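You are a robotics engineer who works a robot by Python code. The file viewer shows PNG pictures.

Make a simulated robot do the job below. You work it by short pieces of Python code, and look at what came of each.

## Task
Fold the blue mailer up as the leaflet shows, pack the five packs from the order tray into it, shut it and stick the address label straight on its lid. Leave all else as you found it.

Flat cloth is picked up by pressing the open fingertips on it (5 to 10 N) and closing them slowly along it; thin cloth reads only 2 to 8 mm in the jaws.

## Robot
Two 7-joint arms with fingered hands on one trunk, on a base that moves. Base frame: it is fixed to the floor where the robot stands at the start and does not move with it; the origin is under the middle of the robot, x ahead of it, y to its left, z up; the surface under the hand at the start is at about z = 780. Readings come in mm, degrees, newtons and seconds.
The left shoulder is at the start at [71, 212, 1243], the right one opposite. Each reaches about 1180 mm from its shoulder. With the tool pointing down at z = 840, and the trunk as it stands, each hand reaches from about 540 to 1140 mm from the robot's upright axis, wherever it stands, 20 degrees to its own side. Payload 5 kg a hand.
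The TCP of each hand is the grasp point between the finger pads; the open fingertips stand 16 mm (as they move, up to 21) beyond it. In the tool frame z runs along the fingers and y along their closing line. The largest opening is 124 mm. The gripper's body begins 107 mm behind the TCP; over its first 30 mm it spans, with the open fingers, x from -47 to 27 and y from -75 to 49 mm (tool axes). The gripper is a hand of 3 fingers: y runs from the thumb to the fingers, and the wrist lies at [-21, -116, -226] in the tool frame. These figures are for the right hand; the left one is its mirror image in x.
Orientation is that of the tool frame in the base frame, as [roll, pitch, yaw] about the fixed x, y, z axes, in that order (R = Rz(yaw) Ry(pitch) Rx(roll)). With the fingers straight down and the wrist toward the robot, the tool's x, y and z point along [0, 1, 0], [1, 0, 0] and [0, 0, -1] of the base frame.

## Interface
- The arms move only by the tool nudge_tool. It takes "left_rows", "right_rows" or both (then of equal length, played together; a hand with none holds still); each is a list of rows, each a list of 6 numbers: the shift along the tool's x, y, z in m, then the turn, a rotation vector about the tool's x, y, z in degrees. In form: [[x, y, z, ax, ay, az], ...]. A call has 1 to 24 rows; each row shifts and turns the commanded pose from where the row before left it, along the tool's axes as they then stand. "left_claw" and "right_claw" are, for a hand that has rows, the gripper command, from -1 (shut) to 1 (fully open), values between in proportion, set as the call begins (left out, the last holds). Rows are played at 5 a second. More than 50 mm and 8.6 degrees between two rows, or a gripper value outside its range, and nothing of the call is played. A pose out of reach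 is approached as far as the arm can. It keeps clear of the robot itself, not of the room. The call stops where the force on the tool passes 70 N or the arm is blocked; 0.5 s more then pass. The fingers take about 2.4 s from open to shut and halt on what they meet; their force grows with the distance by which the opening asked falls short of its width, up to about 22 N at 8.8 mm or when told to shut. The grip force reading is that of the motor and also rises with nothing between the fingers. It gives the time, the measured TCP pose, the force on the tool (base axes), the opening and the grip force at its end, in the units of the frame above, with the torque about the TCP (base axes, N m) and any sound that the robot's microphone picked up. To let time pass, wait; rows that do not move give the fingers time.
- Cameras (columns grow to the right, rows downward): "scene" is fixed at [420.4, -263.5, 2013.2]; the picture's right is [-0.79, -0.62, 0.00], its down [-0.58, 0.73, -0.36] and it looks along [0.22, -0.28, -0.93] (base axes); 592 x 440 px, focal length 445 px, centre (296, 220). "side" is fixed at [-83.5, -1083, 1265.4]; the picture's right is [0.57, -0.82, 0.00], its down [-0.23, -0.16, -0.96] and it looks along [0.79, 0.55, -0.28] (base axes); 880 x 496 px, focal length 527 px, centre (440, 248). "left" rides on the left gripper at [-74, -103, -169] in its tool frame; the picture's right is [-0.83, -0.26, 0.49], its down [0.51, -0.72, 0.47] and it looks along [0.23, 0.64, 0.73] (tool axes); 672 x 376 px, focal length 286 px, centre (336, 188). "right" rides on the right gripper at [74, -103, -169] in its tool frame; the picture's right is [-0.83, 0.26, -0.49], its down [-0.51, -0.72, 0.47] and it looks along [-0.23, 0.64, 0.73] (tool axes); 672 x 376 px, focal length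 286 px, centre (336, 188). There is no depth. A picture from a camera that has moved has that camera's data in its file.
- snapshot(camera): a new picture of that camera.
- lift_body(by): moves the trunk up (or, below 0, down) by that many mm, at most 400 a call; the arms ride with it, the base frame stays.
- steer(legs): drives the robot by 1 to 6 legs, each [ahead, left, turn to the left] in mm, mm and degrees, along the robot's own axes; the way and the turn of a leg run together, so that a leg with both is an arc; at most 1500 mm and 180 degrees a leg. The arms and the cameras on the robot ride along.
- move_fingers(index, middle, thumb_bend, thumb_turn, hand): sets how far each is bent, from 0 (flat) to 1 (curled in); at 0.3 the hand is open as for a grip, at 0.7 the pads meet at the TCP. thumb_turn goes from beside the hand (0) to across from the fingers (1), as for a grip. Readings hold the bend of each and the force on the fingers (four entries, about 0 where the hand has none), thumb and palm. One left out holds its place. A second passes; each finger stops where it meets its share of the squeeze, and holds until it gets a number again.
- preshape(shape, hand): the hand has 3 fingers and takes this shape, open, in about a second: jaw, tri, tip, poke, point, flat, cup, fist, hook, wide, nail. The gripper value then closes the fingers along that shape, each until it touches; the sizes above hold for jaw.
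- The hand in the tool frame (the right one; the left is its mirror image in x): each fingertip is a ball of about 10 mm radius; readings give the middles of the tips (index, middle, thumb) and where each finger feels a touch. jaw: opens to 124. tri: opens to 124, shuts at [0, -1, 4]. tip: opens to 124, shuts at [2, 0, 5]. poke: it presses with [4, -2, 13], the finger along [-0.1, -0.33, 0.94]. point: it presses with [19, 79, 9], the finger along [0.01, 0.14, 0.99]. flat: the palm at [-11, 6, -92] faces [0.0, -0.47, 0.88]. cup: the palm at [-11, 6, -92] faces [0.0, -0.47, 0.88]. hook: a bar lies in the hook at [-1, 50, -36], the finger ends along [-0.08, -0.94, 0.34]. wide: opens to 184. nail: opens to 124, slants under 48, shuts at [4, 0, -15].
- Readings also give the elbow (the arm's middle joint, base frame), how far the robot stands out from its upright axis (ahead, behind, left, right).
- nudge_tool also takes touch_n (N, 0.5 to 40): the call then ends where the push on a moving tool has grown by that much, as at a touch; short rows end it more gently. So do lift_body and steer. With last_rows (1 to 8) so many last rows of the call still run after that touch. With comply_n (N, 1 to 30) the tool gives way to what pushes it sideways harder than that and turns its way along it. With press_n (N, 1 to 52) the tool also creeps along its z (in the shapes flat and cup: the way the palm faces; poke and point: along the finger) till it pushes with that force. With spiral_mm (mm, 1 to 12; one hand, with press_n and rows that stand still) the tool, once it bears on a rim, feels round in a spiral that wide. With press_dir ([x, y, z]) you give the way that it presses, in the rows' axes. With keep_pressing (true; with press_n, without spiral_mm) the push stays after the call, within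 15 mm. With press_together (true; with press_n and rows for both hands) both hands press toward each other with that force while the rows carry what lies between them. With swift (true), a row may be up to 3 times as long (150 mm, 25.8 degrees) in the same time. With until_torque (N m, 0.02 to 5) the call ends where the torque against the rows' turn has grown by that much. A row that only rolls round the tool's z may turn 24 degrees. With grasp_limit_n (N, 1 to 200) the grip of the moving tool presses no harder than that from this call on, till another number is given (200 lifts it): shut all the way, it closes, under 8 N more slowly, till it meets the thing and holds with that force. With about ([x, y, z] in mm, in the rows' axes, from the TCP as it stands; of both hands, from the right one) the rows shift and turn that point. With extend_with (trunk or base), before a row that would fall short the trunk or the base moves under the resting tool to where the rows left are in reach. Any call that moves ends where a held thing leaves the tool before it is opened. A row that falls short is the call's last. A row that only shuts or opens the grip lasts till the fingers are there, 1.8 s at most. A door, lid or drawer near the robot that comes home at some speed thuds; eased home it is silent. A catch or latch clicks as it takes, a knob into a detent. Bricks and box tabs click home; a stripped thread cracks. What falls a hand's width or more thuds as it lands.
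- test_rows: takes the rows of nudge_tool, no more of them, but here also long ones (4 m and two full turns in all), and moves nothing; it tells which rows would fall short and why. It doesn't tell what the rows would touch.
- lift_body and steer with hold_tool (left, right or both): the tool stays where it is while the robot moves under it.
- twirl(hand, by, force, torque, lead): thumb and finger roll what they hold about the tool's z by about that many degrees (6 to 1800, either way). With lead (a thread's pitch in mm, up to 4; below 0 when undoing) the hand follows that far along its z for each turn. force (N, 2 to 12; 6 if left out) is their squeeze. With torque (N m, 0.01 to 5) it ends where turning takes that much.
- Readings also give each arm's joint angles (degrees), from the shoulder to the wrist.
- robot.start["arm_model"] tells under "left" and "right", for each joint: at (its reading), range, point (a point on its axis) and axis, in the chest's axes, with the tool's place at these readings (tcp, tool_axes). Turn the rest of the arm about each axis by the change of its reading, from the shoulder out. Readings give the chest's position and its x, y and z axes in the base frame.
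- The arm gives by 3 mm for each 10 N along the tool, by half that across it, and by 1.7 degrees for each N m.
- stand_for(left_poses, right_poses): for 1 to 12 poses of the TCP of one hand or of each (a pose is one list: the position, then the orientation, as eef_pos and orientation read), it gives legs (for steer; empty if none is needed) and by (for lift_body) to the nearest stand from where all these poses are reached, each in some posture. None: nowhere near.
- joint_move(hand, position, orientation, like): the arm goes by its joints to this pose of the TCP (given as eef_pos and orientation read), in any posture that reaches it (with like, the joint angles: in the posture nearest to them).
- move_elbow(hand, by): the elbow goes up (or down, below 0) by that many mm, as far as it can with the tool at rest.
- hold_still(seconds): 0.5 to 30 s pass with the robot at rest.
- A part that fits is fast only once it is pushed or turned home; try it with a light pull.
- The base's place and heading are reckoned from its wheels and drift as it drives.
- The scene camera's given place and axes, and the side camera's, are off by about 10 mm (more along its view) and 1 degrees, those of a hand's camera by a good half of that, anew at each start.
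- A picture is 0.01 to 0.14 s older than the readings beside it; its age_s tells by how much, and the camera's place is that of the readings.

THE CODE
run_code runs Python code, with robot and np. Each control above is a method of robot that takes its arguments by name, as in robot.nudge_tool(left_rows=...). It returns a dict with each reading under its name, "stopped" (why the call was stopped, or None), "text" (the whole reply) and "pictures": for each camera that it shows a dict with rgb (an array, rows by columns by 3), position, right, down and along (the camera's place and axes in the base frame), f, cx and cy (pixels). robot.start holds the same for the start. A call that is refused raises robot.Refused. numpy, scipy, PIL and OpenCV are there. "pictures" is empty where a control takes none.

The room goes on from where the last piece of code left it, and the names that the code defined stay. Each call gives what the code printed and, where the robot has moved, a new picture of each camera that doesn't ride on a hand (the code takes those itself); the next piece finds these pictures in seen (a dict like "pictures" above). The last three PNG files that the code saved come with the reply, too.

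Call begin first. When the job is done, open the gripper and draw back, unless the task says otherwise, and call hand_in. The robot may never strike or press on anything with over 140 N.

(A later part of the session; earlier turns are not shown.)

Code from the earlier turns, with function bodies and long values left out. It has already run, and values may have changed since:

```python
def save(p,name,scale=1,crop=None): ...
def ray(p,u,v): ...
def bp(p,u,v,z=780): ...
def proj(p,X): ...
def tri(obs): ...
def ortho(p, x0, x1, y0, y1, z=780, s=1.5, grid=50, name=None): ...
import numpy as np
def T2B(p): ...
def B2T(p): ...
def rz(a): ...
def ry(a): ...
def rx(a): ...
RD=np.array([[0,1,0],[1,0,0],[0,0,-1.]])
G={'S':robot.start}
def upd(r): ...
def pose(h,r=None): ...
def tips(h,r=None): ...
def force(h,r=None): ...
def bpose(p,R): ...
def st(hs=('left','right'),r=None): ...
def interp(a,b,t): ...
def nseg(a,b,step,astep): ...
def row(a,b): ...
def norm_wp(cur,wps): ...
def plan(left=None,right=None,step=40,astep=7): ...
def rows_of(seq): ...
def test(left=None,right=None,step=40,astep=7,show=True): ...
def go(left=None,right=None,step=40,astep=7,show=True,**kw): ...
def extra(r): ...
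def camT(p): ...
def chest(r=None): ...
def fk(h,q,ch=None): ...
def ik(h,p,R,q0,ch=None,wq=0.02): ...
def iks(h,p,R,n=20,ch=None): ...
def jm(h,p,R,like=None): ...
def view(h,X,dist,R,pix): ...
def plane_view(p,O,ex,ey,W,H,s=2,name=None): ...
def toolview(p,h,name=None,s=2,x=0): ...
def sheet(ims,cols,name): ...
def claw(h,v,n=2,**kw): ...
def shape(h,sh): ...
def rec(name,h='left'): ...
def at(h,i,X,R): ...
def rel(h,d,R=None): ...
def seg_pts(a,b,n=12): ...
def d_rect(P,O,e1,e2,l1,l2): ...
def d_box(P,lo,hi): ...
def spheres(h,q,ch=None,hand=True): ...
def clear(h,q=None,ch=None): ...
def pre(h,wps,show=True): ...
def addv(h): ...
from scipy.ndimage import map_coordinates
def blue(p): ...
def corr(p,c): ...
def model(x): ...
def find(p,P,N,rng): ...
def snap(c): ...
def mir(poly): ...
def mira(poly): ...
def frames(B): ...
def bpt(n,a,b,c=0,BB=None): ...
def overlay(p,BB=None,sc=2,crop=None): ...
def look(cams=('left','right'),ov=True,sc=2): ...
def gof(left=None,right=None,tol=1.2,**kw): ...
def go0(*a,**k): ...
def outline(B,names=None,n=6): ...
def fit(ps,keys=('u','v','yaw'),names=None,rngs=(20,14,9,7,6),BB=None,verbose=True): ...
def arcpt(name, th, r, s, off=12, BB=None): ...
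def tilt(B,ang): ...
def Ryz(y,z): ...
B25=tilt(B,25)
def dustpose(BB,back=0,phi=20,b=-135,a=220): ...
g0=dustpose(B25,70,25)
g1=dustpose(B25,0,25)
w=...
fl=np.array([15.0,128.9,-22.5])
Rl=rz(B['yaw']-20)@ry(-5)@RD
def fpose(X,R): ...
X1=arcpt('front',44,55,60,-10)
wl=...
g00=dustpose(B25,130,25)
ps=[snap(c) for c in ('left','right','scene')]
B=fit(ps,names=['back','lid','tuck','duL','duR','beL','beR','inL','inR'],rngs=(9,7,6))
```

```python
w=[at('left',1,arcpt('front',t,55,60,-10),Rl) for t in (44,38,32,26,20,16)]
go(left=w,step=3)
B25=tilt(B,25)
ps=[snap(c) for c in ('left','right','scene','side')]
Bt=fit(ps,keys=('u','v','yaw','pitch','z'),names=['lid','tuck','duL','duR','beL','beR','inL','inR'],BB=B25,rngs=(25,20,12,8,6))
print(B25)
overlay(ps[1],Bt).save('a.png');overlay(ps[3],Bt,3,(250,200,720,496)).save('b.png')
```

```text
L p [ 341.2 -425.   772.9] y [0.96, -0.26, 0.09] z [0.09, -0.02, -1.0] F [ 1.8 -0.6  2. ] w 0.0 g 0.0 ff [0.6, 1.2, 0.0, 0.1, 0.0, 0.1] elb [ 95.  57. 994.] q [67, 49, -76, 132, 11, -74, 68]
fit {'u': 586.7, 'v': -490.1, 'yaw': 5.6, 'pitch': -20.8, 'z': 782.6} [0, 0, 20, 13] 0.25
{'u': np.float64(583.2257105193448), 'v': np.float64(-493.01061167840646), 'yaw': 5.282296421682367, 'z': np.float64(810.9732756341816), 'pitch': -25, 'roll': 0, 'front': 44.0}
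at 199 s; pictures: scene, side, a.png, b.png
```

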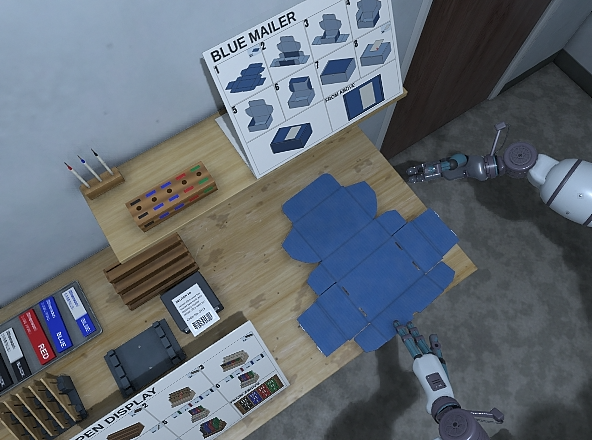

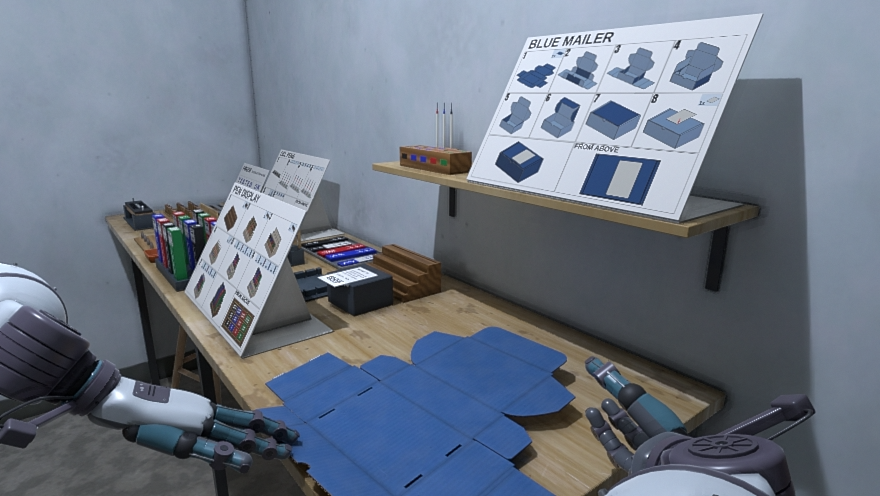

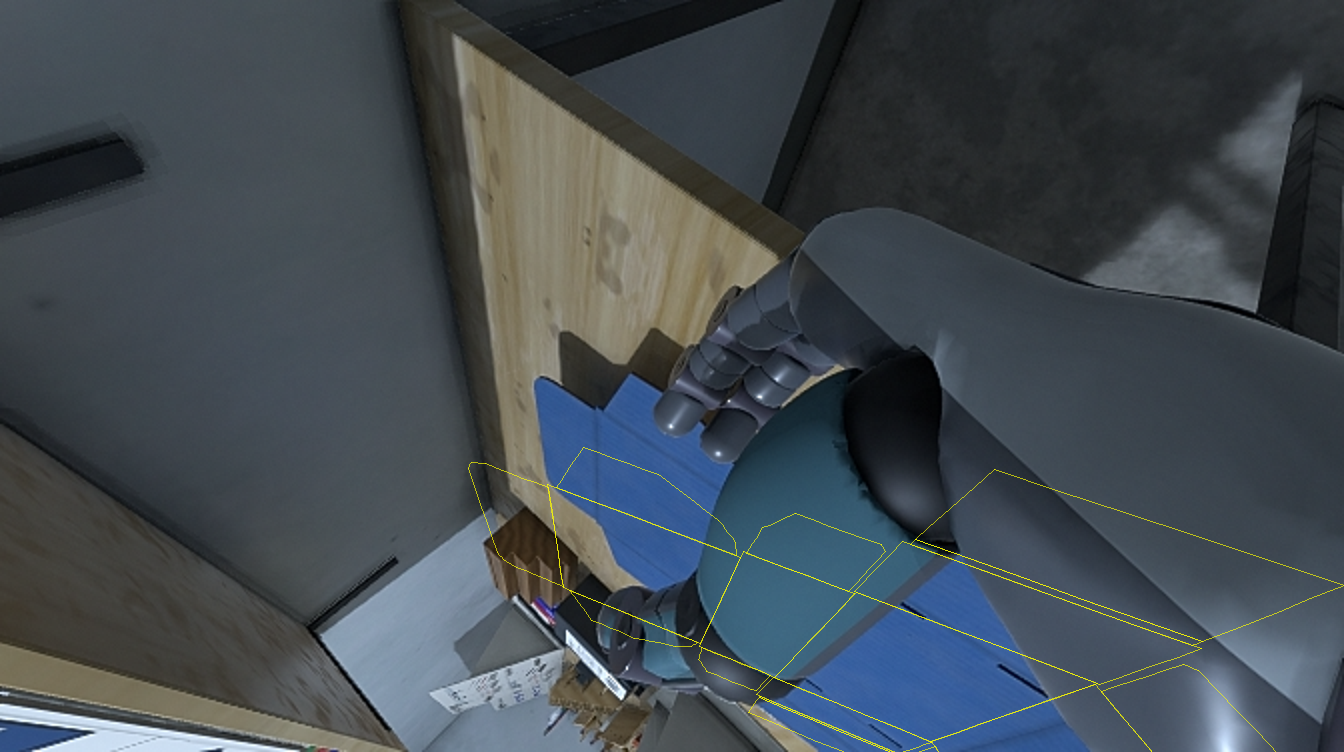

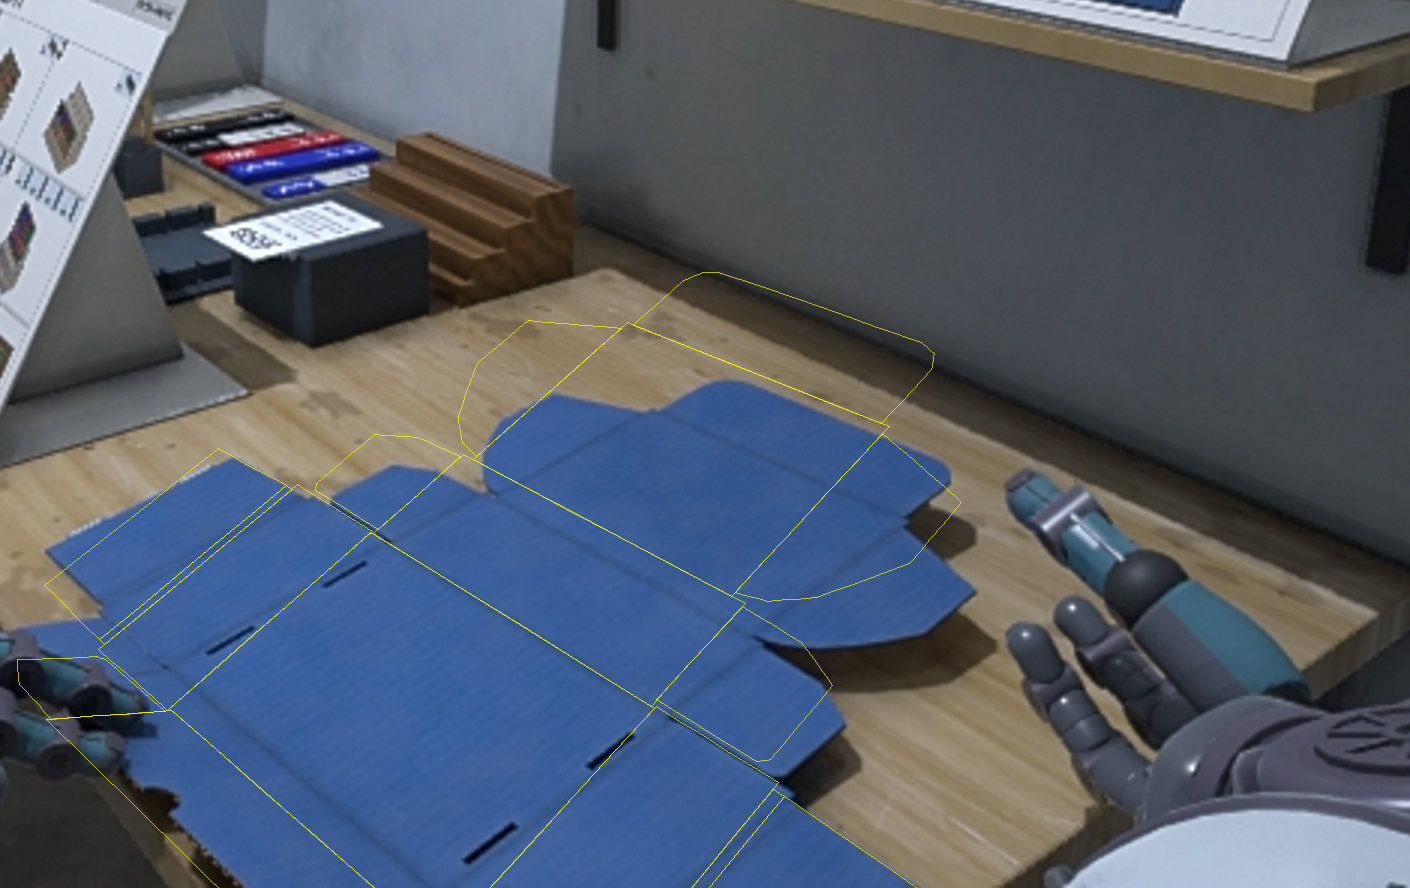

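```python
w=[at('left',1,arcpt('front',t,53,60,-10),Rl) for t in (10,5,1)]
go(left=w,step=2,touch_n=6)
def find(p,P,N,rng):
    out=[];t=np.arange(-rng,rng+.01,.25)
    for i in range(len(P)):
        uv=proj(p,P[i]+t[:,None]*N[i]);H,W=p['bl'].shape
        if (uv.min()<2) or uv[:,0].max()>W-3 or uv[:,1].max()>H-3 or (P[i]-p['position'])@p['along']<50: continue
        if np.linalg.norm(uv[0]-uv[-1])<3: continue
        b=map_coordinates(p['bl'],[uv[:,1]-.5,uv[:,0]-.5],order=1)
        if b[:6].min()<.27 or b[-6:].max()>(-.05 if G.get('wood',True) else .13): continue
        th=(b[:6].mean()+b[-6:].mean())/2
        j=np.argmax(b<th);out.append((i,uv[j]))
    return out
ps=[snap(c) for c in ('left','right','scene','side')]
Bt=dict(tilt(B,22),back=-7,lid=-2,front=24)
Bt=fit(ps,keys=('u','v','yaw','pitch','z','back'),names=['lid','tuck','duL','duR','beL','beR','inL','inR','siL','siR'],BB=Bt,rngs=(30,25,20,12,8,6))
overlay(ps[1],Bt).save('a.png');overlay(ps[3],Bt,3,(250,200,720,496)).save('b.png')
print(dustpose(Bt,0,25))
```

```text
L p [ 335.3 -425.2  757.1] y [0.96, -0.25, 0.09] z [0.09, -0.02, -1.0] F [ 0.7 -1.2  1.7] w 119.3 g 0.1 ff [0.0, 1.8, 0.1, 0.0, 0.0, 0.1] elb [ 89.  56. 984.] q [65, 49, -76, 131, 10, -73, 68]
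fit {'u': 586.2, 'v': -492.5, 'yaw': 5.2, 'pitch': -18.3, 'z': 804.8, 'back': -0.3} [1, 6, 77, 66] 0.24
(array([ 807.8, -607.9,  869.5]), array([[ 0.9,  0.3,  0.3],
       [-0.3,  0. ,  0.9],
       [ 0.2, -1. ,  0.1]]))
at 201 s; pictures: scene, side, a.png, b.png
```

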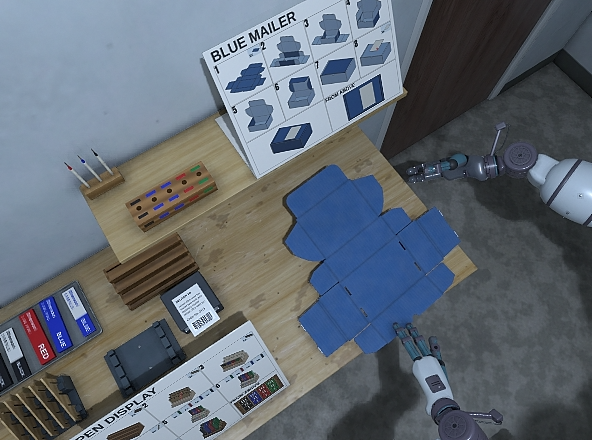

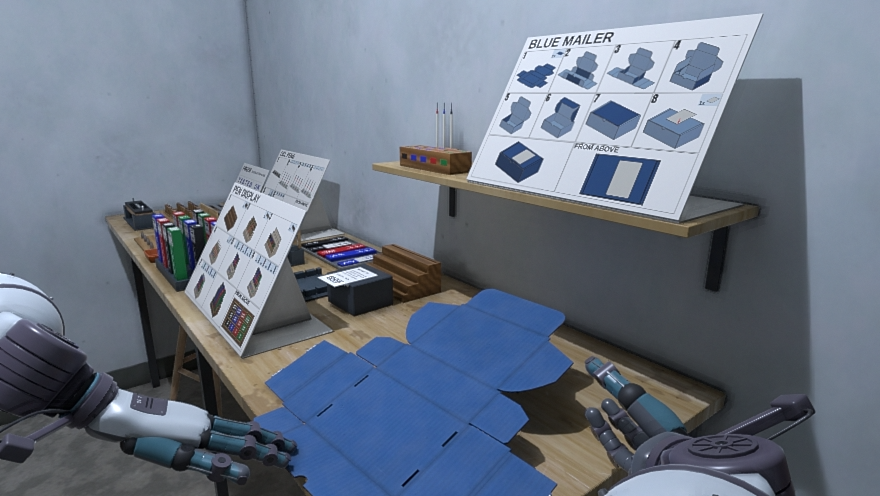

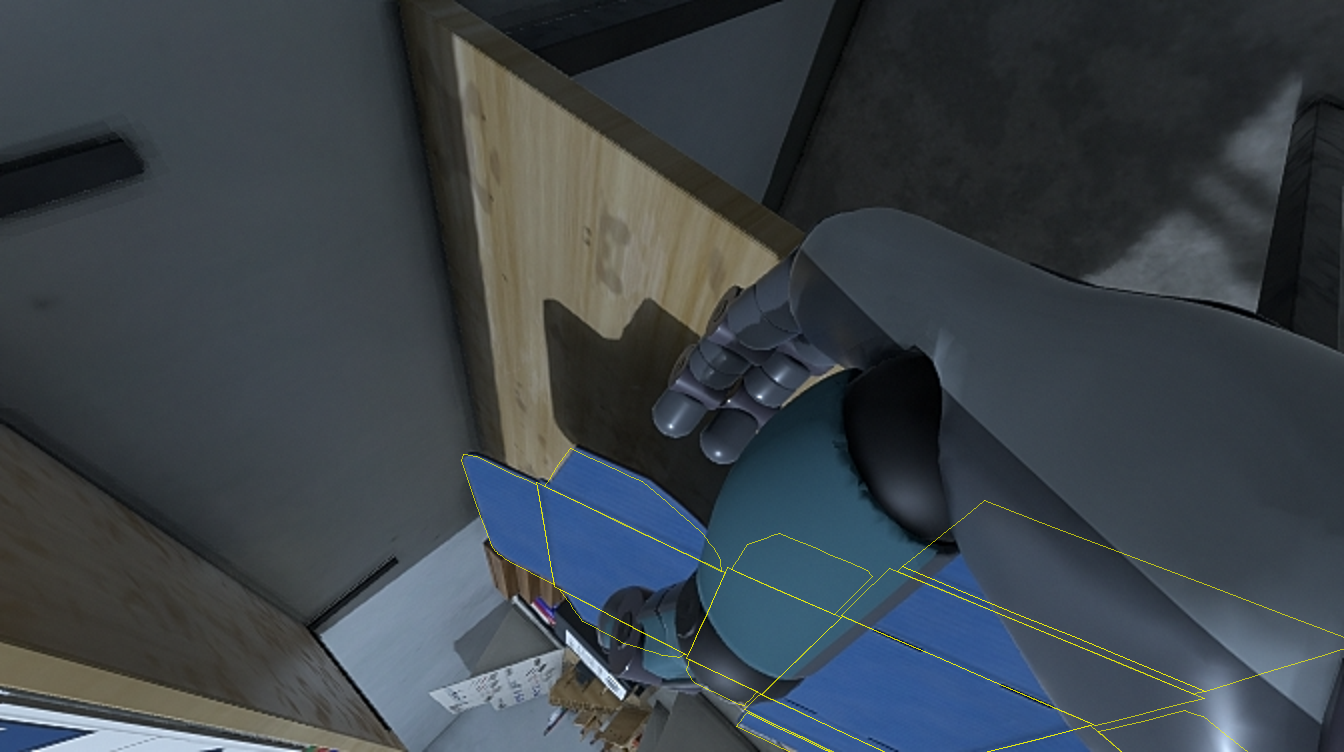

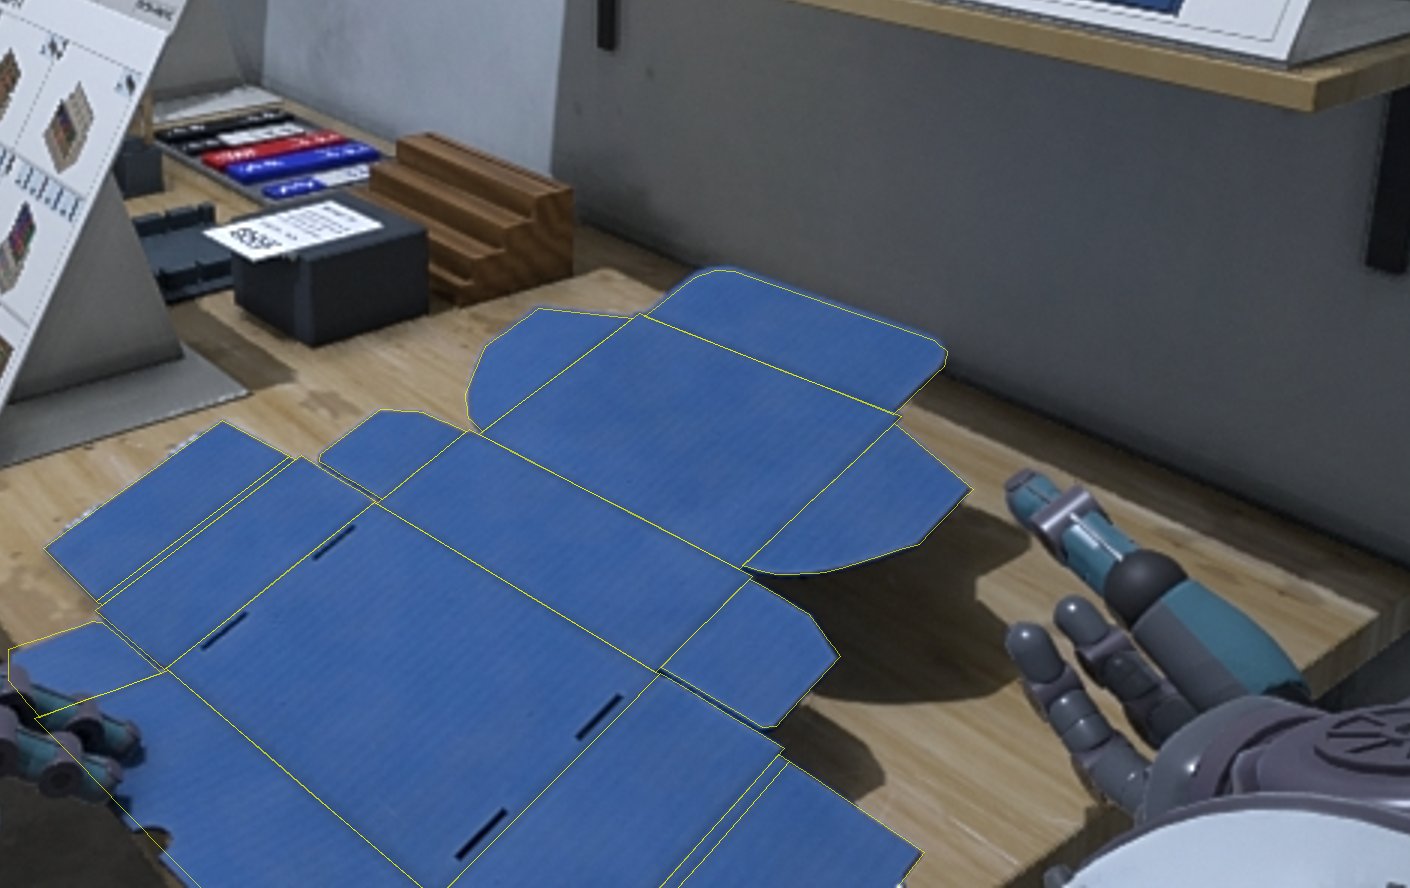

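```python
def dustpose(BB,back=0,phi=20,b=-132,a=220,dip=0):
    R,t=frames(BB)['lid'];z=np.array([np.sin(np.radians(phi)),np.cos(np.radians(phi)),-np.tan(np.radians(dip))]);z/=np.linalg.norm(z);return (R@(np.array([a,b,-1])-z*back)+t,R@Ryz([0,0,-1],z))
g0=dustpose(Bt,70,25,dip=8);g1=dustpose(Bt,0,25,dip=8)
pre('right',[g0,g1])
gof(right=[g0],right_claw=-0.25)
print(tips('right'))
go(right=[g1],step=8,touch_n=4)
overlay(snap('right'),Bt).save('a.png');overlay(snap('side'),False,3,(250,200,720,496)).save('b.png')
```

```text
pre right {'pen': 569, 'shelf': 107, 'leaf': 137, 'table': 55} ikerr 0.0 q [ 96.  31. -84.  52. 127. -39.  97.]
R p [ 782.1 -670.3  871.2] y [0.23, -0.11, -0.97] z [0.36, 0.93, -0.02] F [-0.7  0.3  0.1] w 47.3 g 0.1 ff [0.0, 0.0, 0.0, 0.0, 0.0, 0.1] elb [ 246. -968. 1103.] q [95, 38, -83, 57, 129, -41, 94]
[[ 798.5 -671.8  840.9]
 [ 778.5 -663.9  835.3]
 [ 775.2 -663.6  904.2]]
R p [ 807.3 -606.2  867.6] y [0.22, -0.1, -0.97] z [0.36, 0.93, -0.01] F [0.6 0.6 0.8] w 47.2 g 0.1 ff [0.0, 0.0, 0.0, 0.0, 0.1, 0.0] elb [ 269. -917. 1095.] q [96, 31, -84, 52, 128, -40, 96]
at 207 s; pictures: scene, side, a.png, b.png
```

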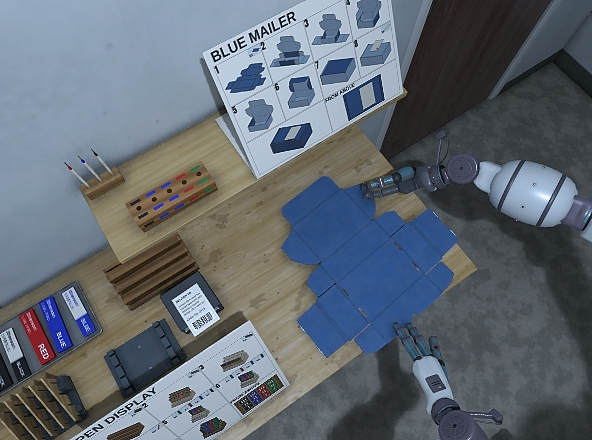

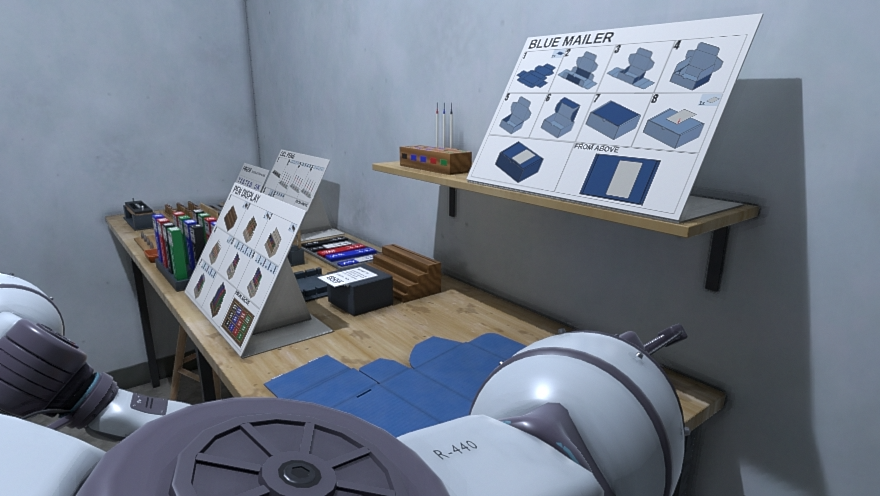

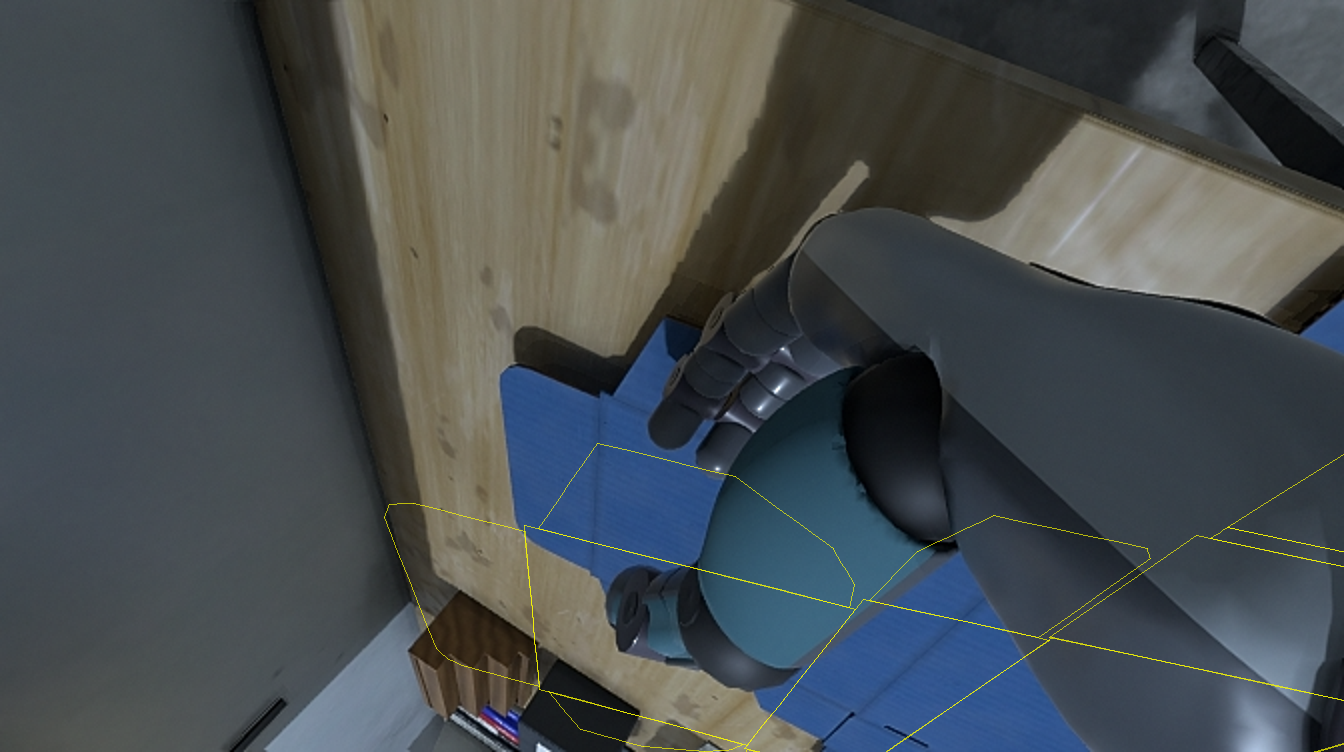

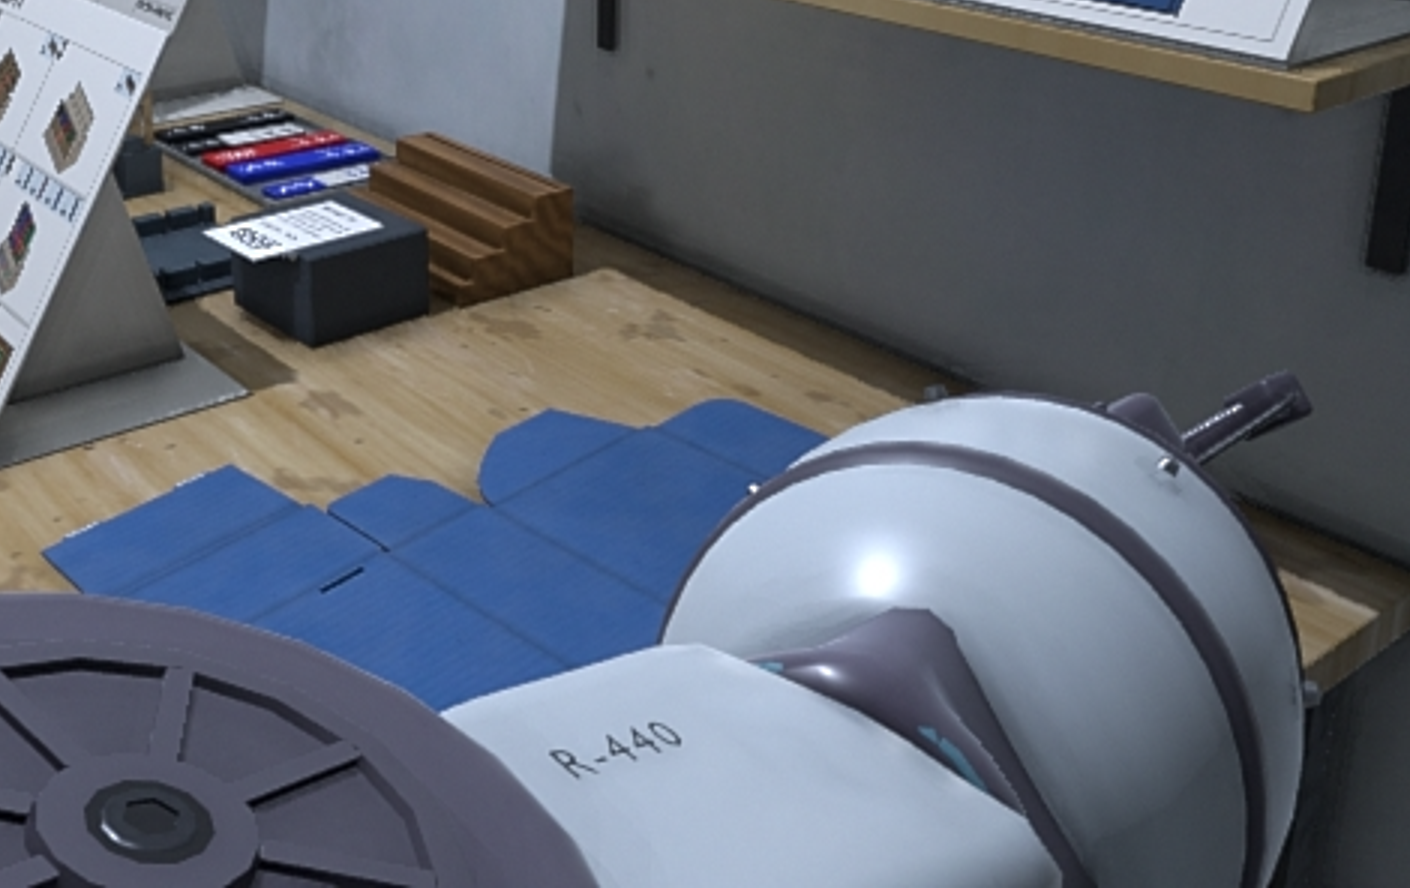

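```python
ps=[snap(c) for c in ('left','right','scene','side')]
Bt=fit(ps,keys=('u','v','yaw','pitch','z','back'),names=['lid','tuck','duL','duR','beL','beR','inL','inR','siL','siR'],BB=dict(tilt(B,6),front=8),rngs=(25,20,12,8,6))
print(force('left'),G['S']['left_finger forces'])
go(right=[(g00[0]+[0,0,30],g00[1])],show=False)
go(left=[rel('left',[0,0,70])],step=15)
ims=[]
for k in range(3):
    ps=[snap(c) for c in ('left','right','scene','side')]
    ims.append(overlay(ps[3],False,1.5,(250,250,720,496)));ims.append(overlay(ps[0],False,1.05))
    upd(robot.hold_still(seconds=2.5))
sheet(ims,2,'a.png')
B=fit(ps,names=['back','lid','tuck','duL','duR','beL','beR','inL','inR'],rngs=(9,7,6))
B=fit(ps,keys=('front',),names=['front','feL','feR'],BB=dict(B,front=25),rngs=(15,10,7))
look(('left',))
```

```text
fit {'u': 590.3, 'v': -490.8, 'yaw': 5.8, 'pitch': -4.4, 'z': 787.6, 'back': -1.7} [0, 31, 76, 48] 0.11
[ 0.3 -0.4  2.7] [0.0, 2.2, 0.1, 0.1, 0.0, 0.0]
L p [ 335.8 -424.9  826.9] y [0.96, -0.25, 0.09] z [0.09, -0.02, -1.0] F [-0.5  0.3 -0.7] w 119.3 g 0.0 ff [0.0, 0.1, 0.0, 0.1, 0.0, 0.0] elb [ 112.   61. 1009.] q [71, 49, -73, 137, 17, -80, 67]
fit {'u': 590.3, 'v': -490.7, 'yaw': 5.9} [9, 23, 91, 70] 0.11
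fit {'front': 19.9} [1, 0, 12, 2] 0.35
at 218 s; pictures: scene, side, a.png, left.png
```

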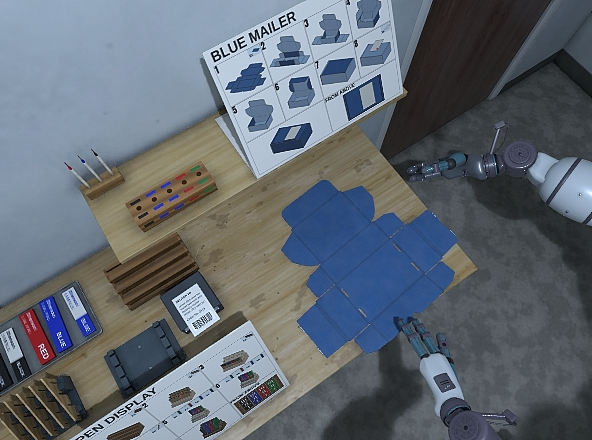

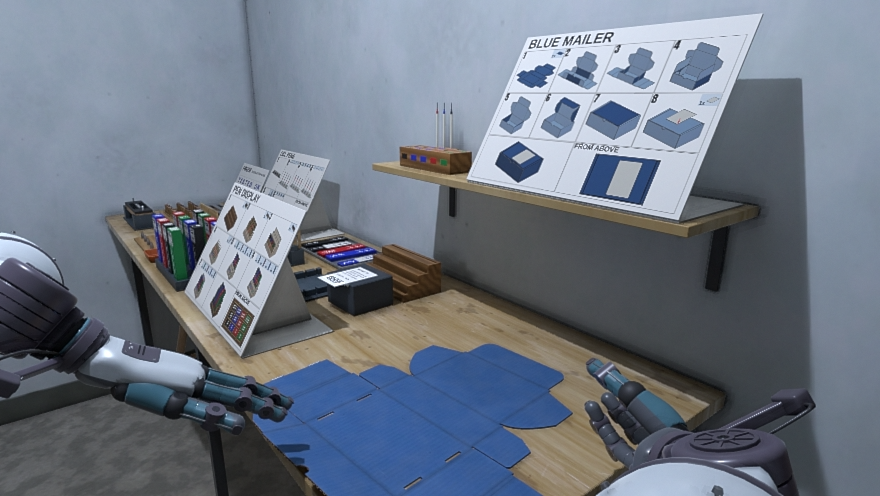

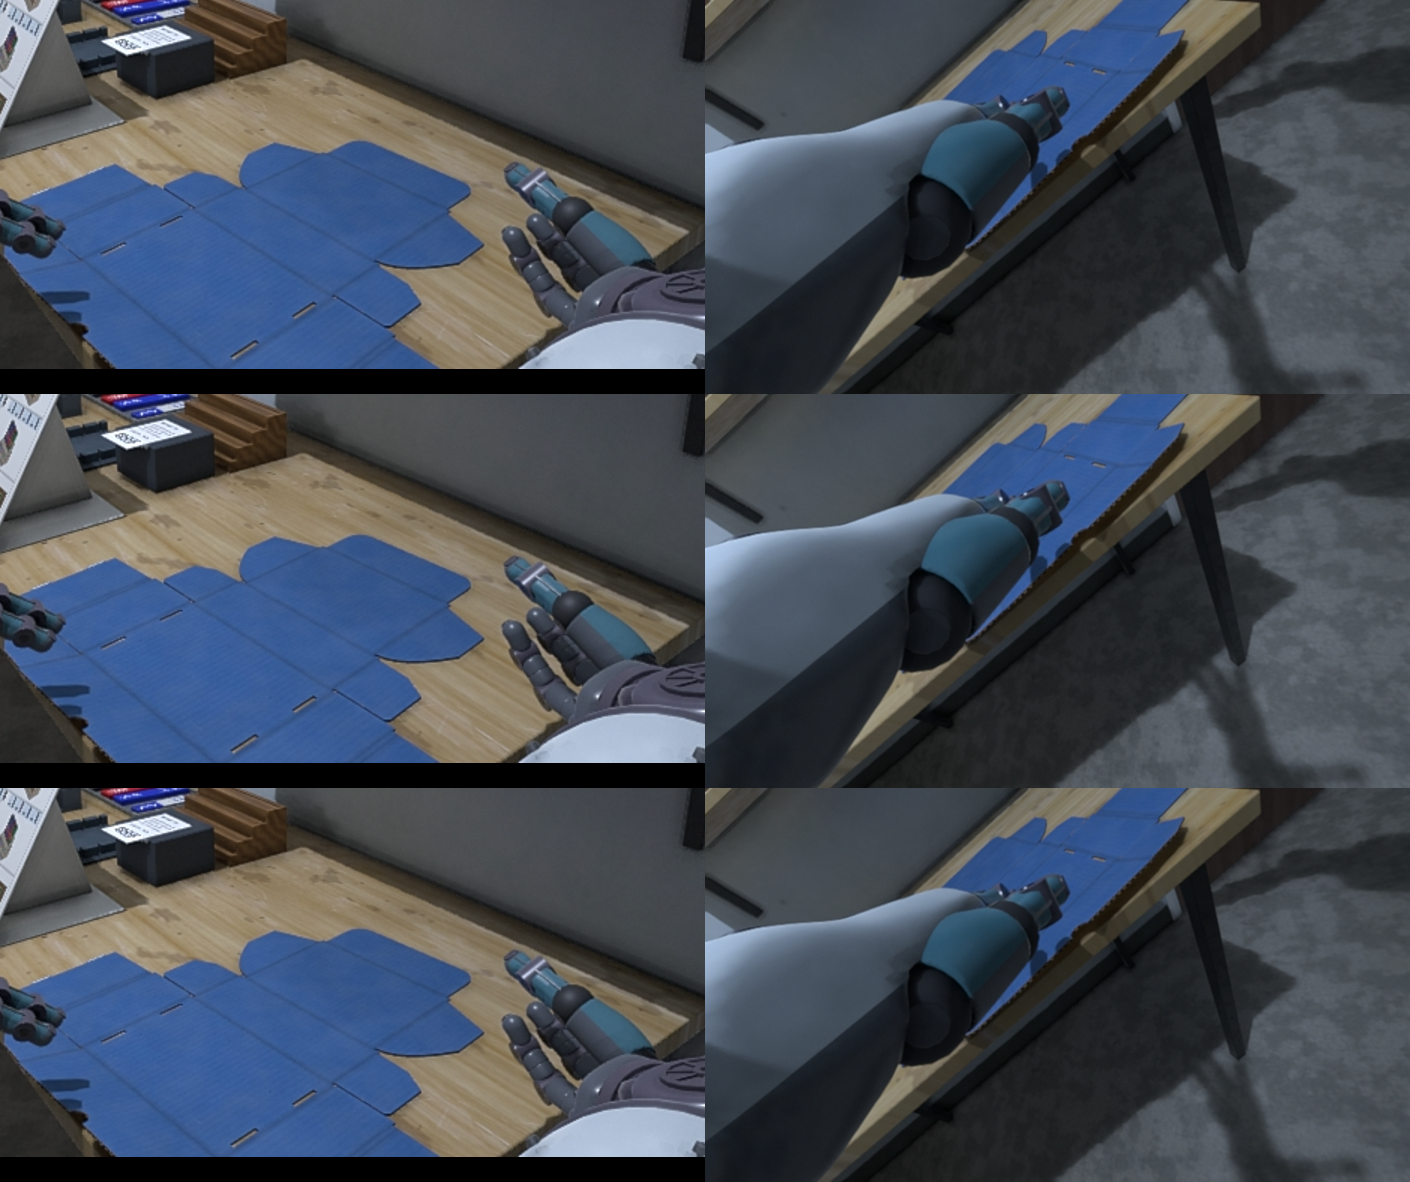

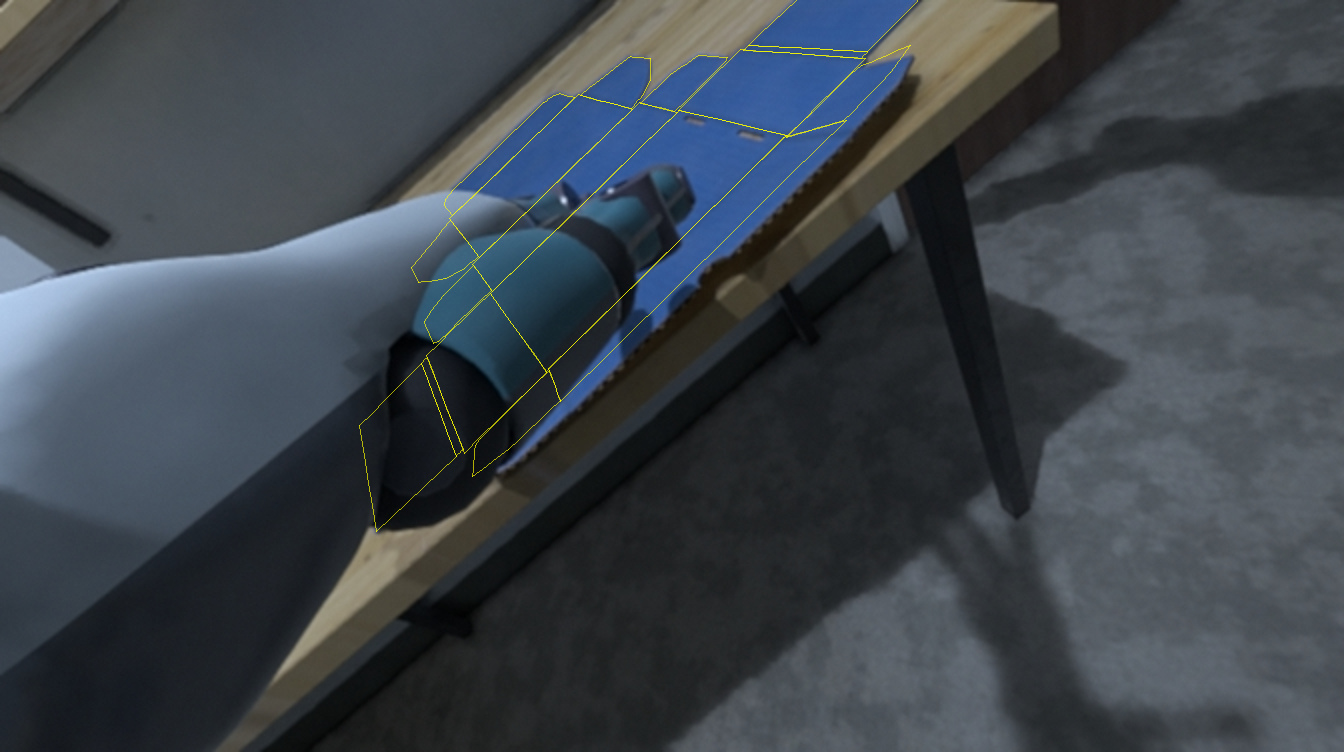

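```python
B['front']=10.
overlay(ps[0]).save('a.png')
Rr=rz(85+B['yaw'])@ry(-1)@RD
c=bpt('back',92,-5)
w=[([700,-760,1000],rz(80)@ry(-30)@RD),(c+[0,0,100],Rr),(c+[0,0,22],Rr)]
pre('right',w)
gof(right=w,right_claw=1,show=False)
r=upd(robot.nudge_tool(right_rows=[[0]*6]*8,press_n=12,keep_pressing=True));extra(r);st('right');print(tips('right'))
Rl=rz(B['yaw']-20)@ry(-25)@RD
X0=bpt('front',-139.3,75);print(X0)
X0=np.array([447,X0[1],765.])
wl=[at('left',1,X0+[-40,0,90],Rl),at('left',1,X0+[-40,0,0],Rl)];pre('left',wl);test(left=wl)
```

```text
pre right {'pen': 327, 'shelf': 114, 'leaf': 122, 'table': 98} ikerr 0.0 q [ 94.  15. -70.  48. 100. -69. -69.]
R p [ 682.5 -486.7  795.7] y [-0.01, 1.0, 0.03] z [0.0, 0.03, -1.0] F [ 0.7 -2.9 12.1] w 116.1 g 0.1 ff [0.0, 8.7, 0.1, 0.1, 2.9, 0.0] elb [ 309. -797. 1069.] q [93, 15, -68, 47, 100, -68, -70]
[[ 672.3 -417.4  793. ]
 [ 697.  -414.7  792.9]
 [ 683.5 -559.2  791.2]]
[ 445.1 -430.3  794.2]
pre left {'pen': 329, 'shelf': 584, 'leaf': 601, 'table': 166} ikerr 0.0 q [ 51.  51. -82. 127. -33. -63.  87.]
every row is in reach
left fingertips at the last pose, as now bent (base frame): [[237.0, -550.0, 765.0], [264.0, -531.0, 764.0], [169.0, -551.0, 769.0]]
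at 229 s; pictures: scene, side, a.png
```

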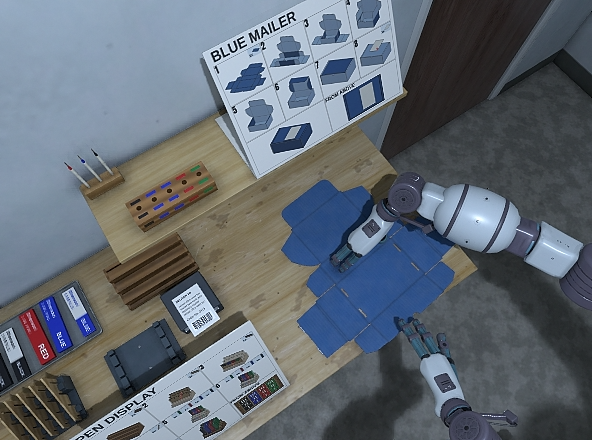

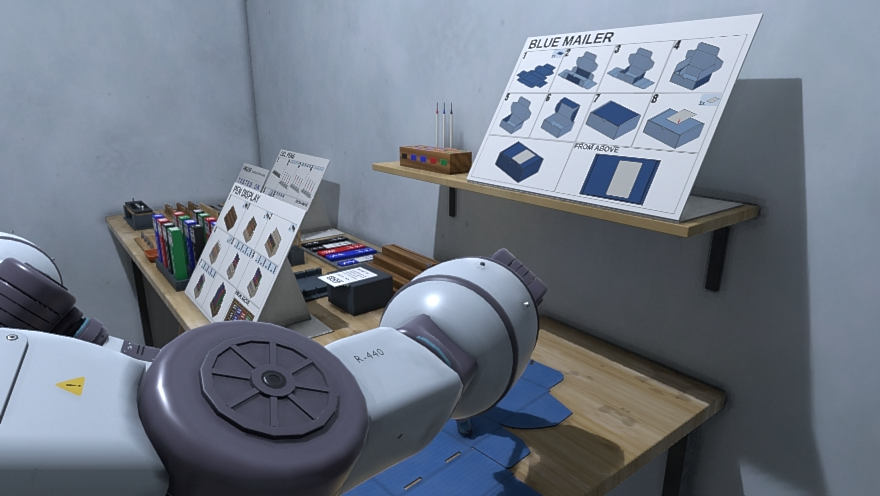

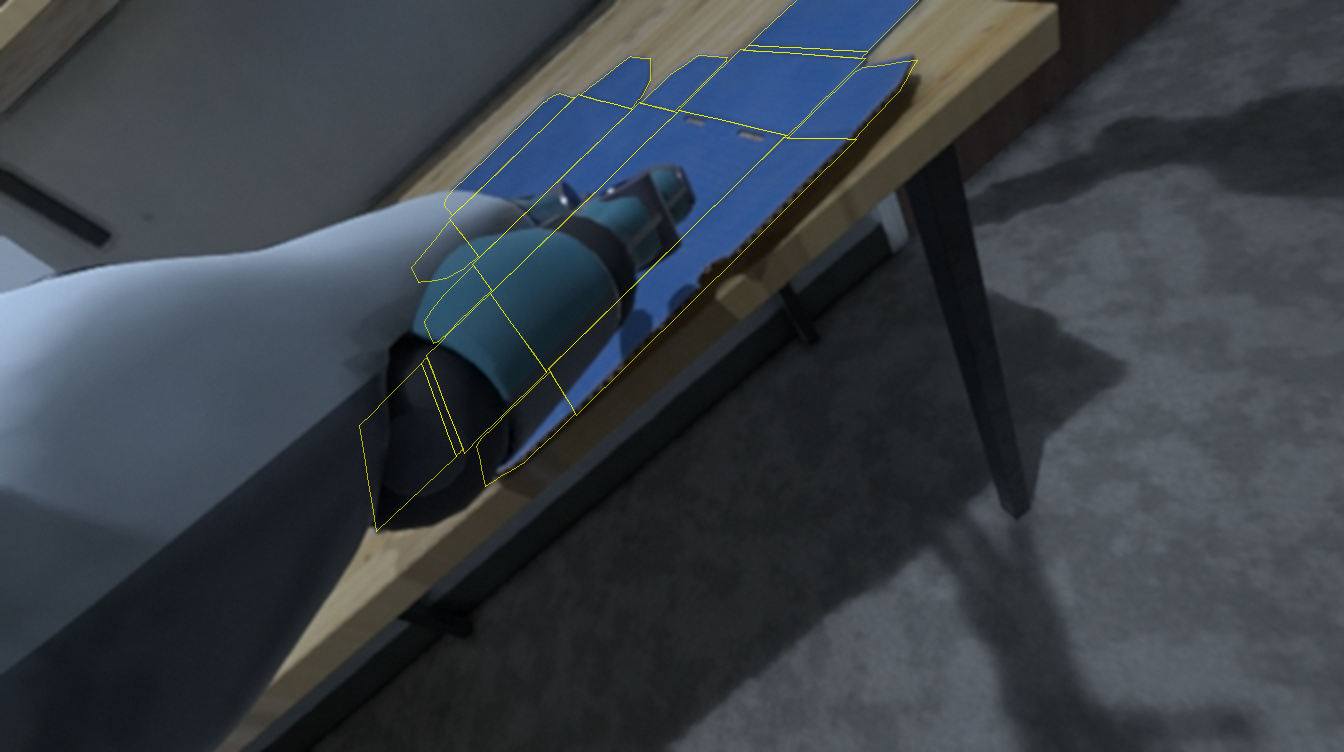

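```python
def tiltb(B,ang):
    BB=dict(B);h=bpt('base',69,0,0,B);BB['pitch']=ang;BB['back']=ang
    d=h-bpt('base',69,0,0,BB);BB['u']+=d[0];BB['v']+=d[1];BB['z']+=d[2];return BB
gof(left=wl,show=False)
go(left=[at('left',1,X0,Rl)],step=8,touch_n=4,show=False)
go(left=[at('left',1,X0+[0,0,27],Rl)],step=4,touch_n=6);print(tips('left'))
for ph in (4,10,20,30,40,48,55):
    go(left=[at('left',1,arcpt('front',17,50,70,12,tiltb(B,ph)),Rl)],step=6,show=False)
    r=upd(robot.hold_still(seconds=0.5));print(ph,force('left'),r['left_finger forces'][:2],force('right'),pose('right')[0])
Bt=dict(tiltb(B,55),front=17)
overlay(snap('right'),Bt).save('a.png');overlay(snap('scene'),Bt,3,(220,140,500,400)).save('b.png')
```

```text
L p [ 336.7 -417.4  714.5] y [0.88, -0.22, 0.42] z [0.41, -0.1, -0.91] F [ 0.6 -0.2  0.2] w 119.3 g 0.0 ff [0.0, 0.0, 0.1, 0.1, 0.0, 0.0] elb [ 27.  68. 957.] q [54, 51, -80, 128, -26, -62, 83]
[[ 424.8 -457.1  792.5]
 [ 444.9 -430.1  790.1]
 [ 360.6 -477.   796.3]]
4 [-0.  -0.3 -0.3] [0.0, 0.6] [ 0.4 -2.3 13. ] [ 682.4 -486.6  796.2]
10 [-0.2  0.2 -1. ] [0.1, 0.7] [-0.  -2.  11.9] [ 682.5 -486.7  796.2]
20 [-1.4 -0.1 -1.7] [0.0, 1.7] [ 0.7 -2.9 12.3] [ 682.8 -486.5  796.9]
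30 [-0.4  0.4 -1.1] [0.1, 1.6] [-0.1 -2.7 12. ] [ 682.  -486.   796.9]
40 [-1.6  0.  -1.5] [0.0, 1.4] [-0.2 -1.6 11.4] [ 682.2 -486.3  796.7]
48 [-1.7  0.4 -0.8] [0.1, 1.5] [ 1.2 -1.5 11.8] [ 682.3 -486.   796.7]
55 [-2.  -0.4  0.9] [0.0, 2.1] [ 0.3 -1.3 12.9] [ 682.3 -486.2  796.8]
at 253 s; pictures: scene, side, a.png, b.png
```

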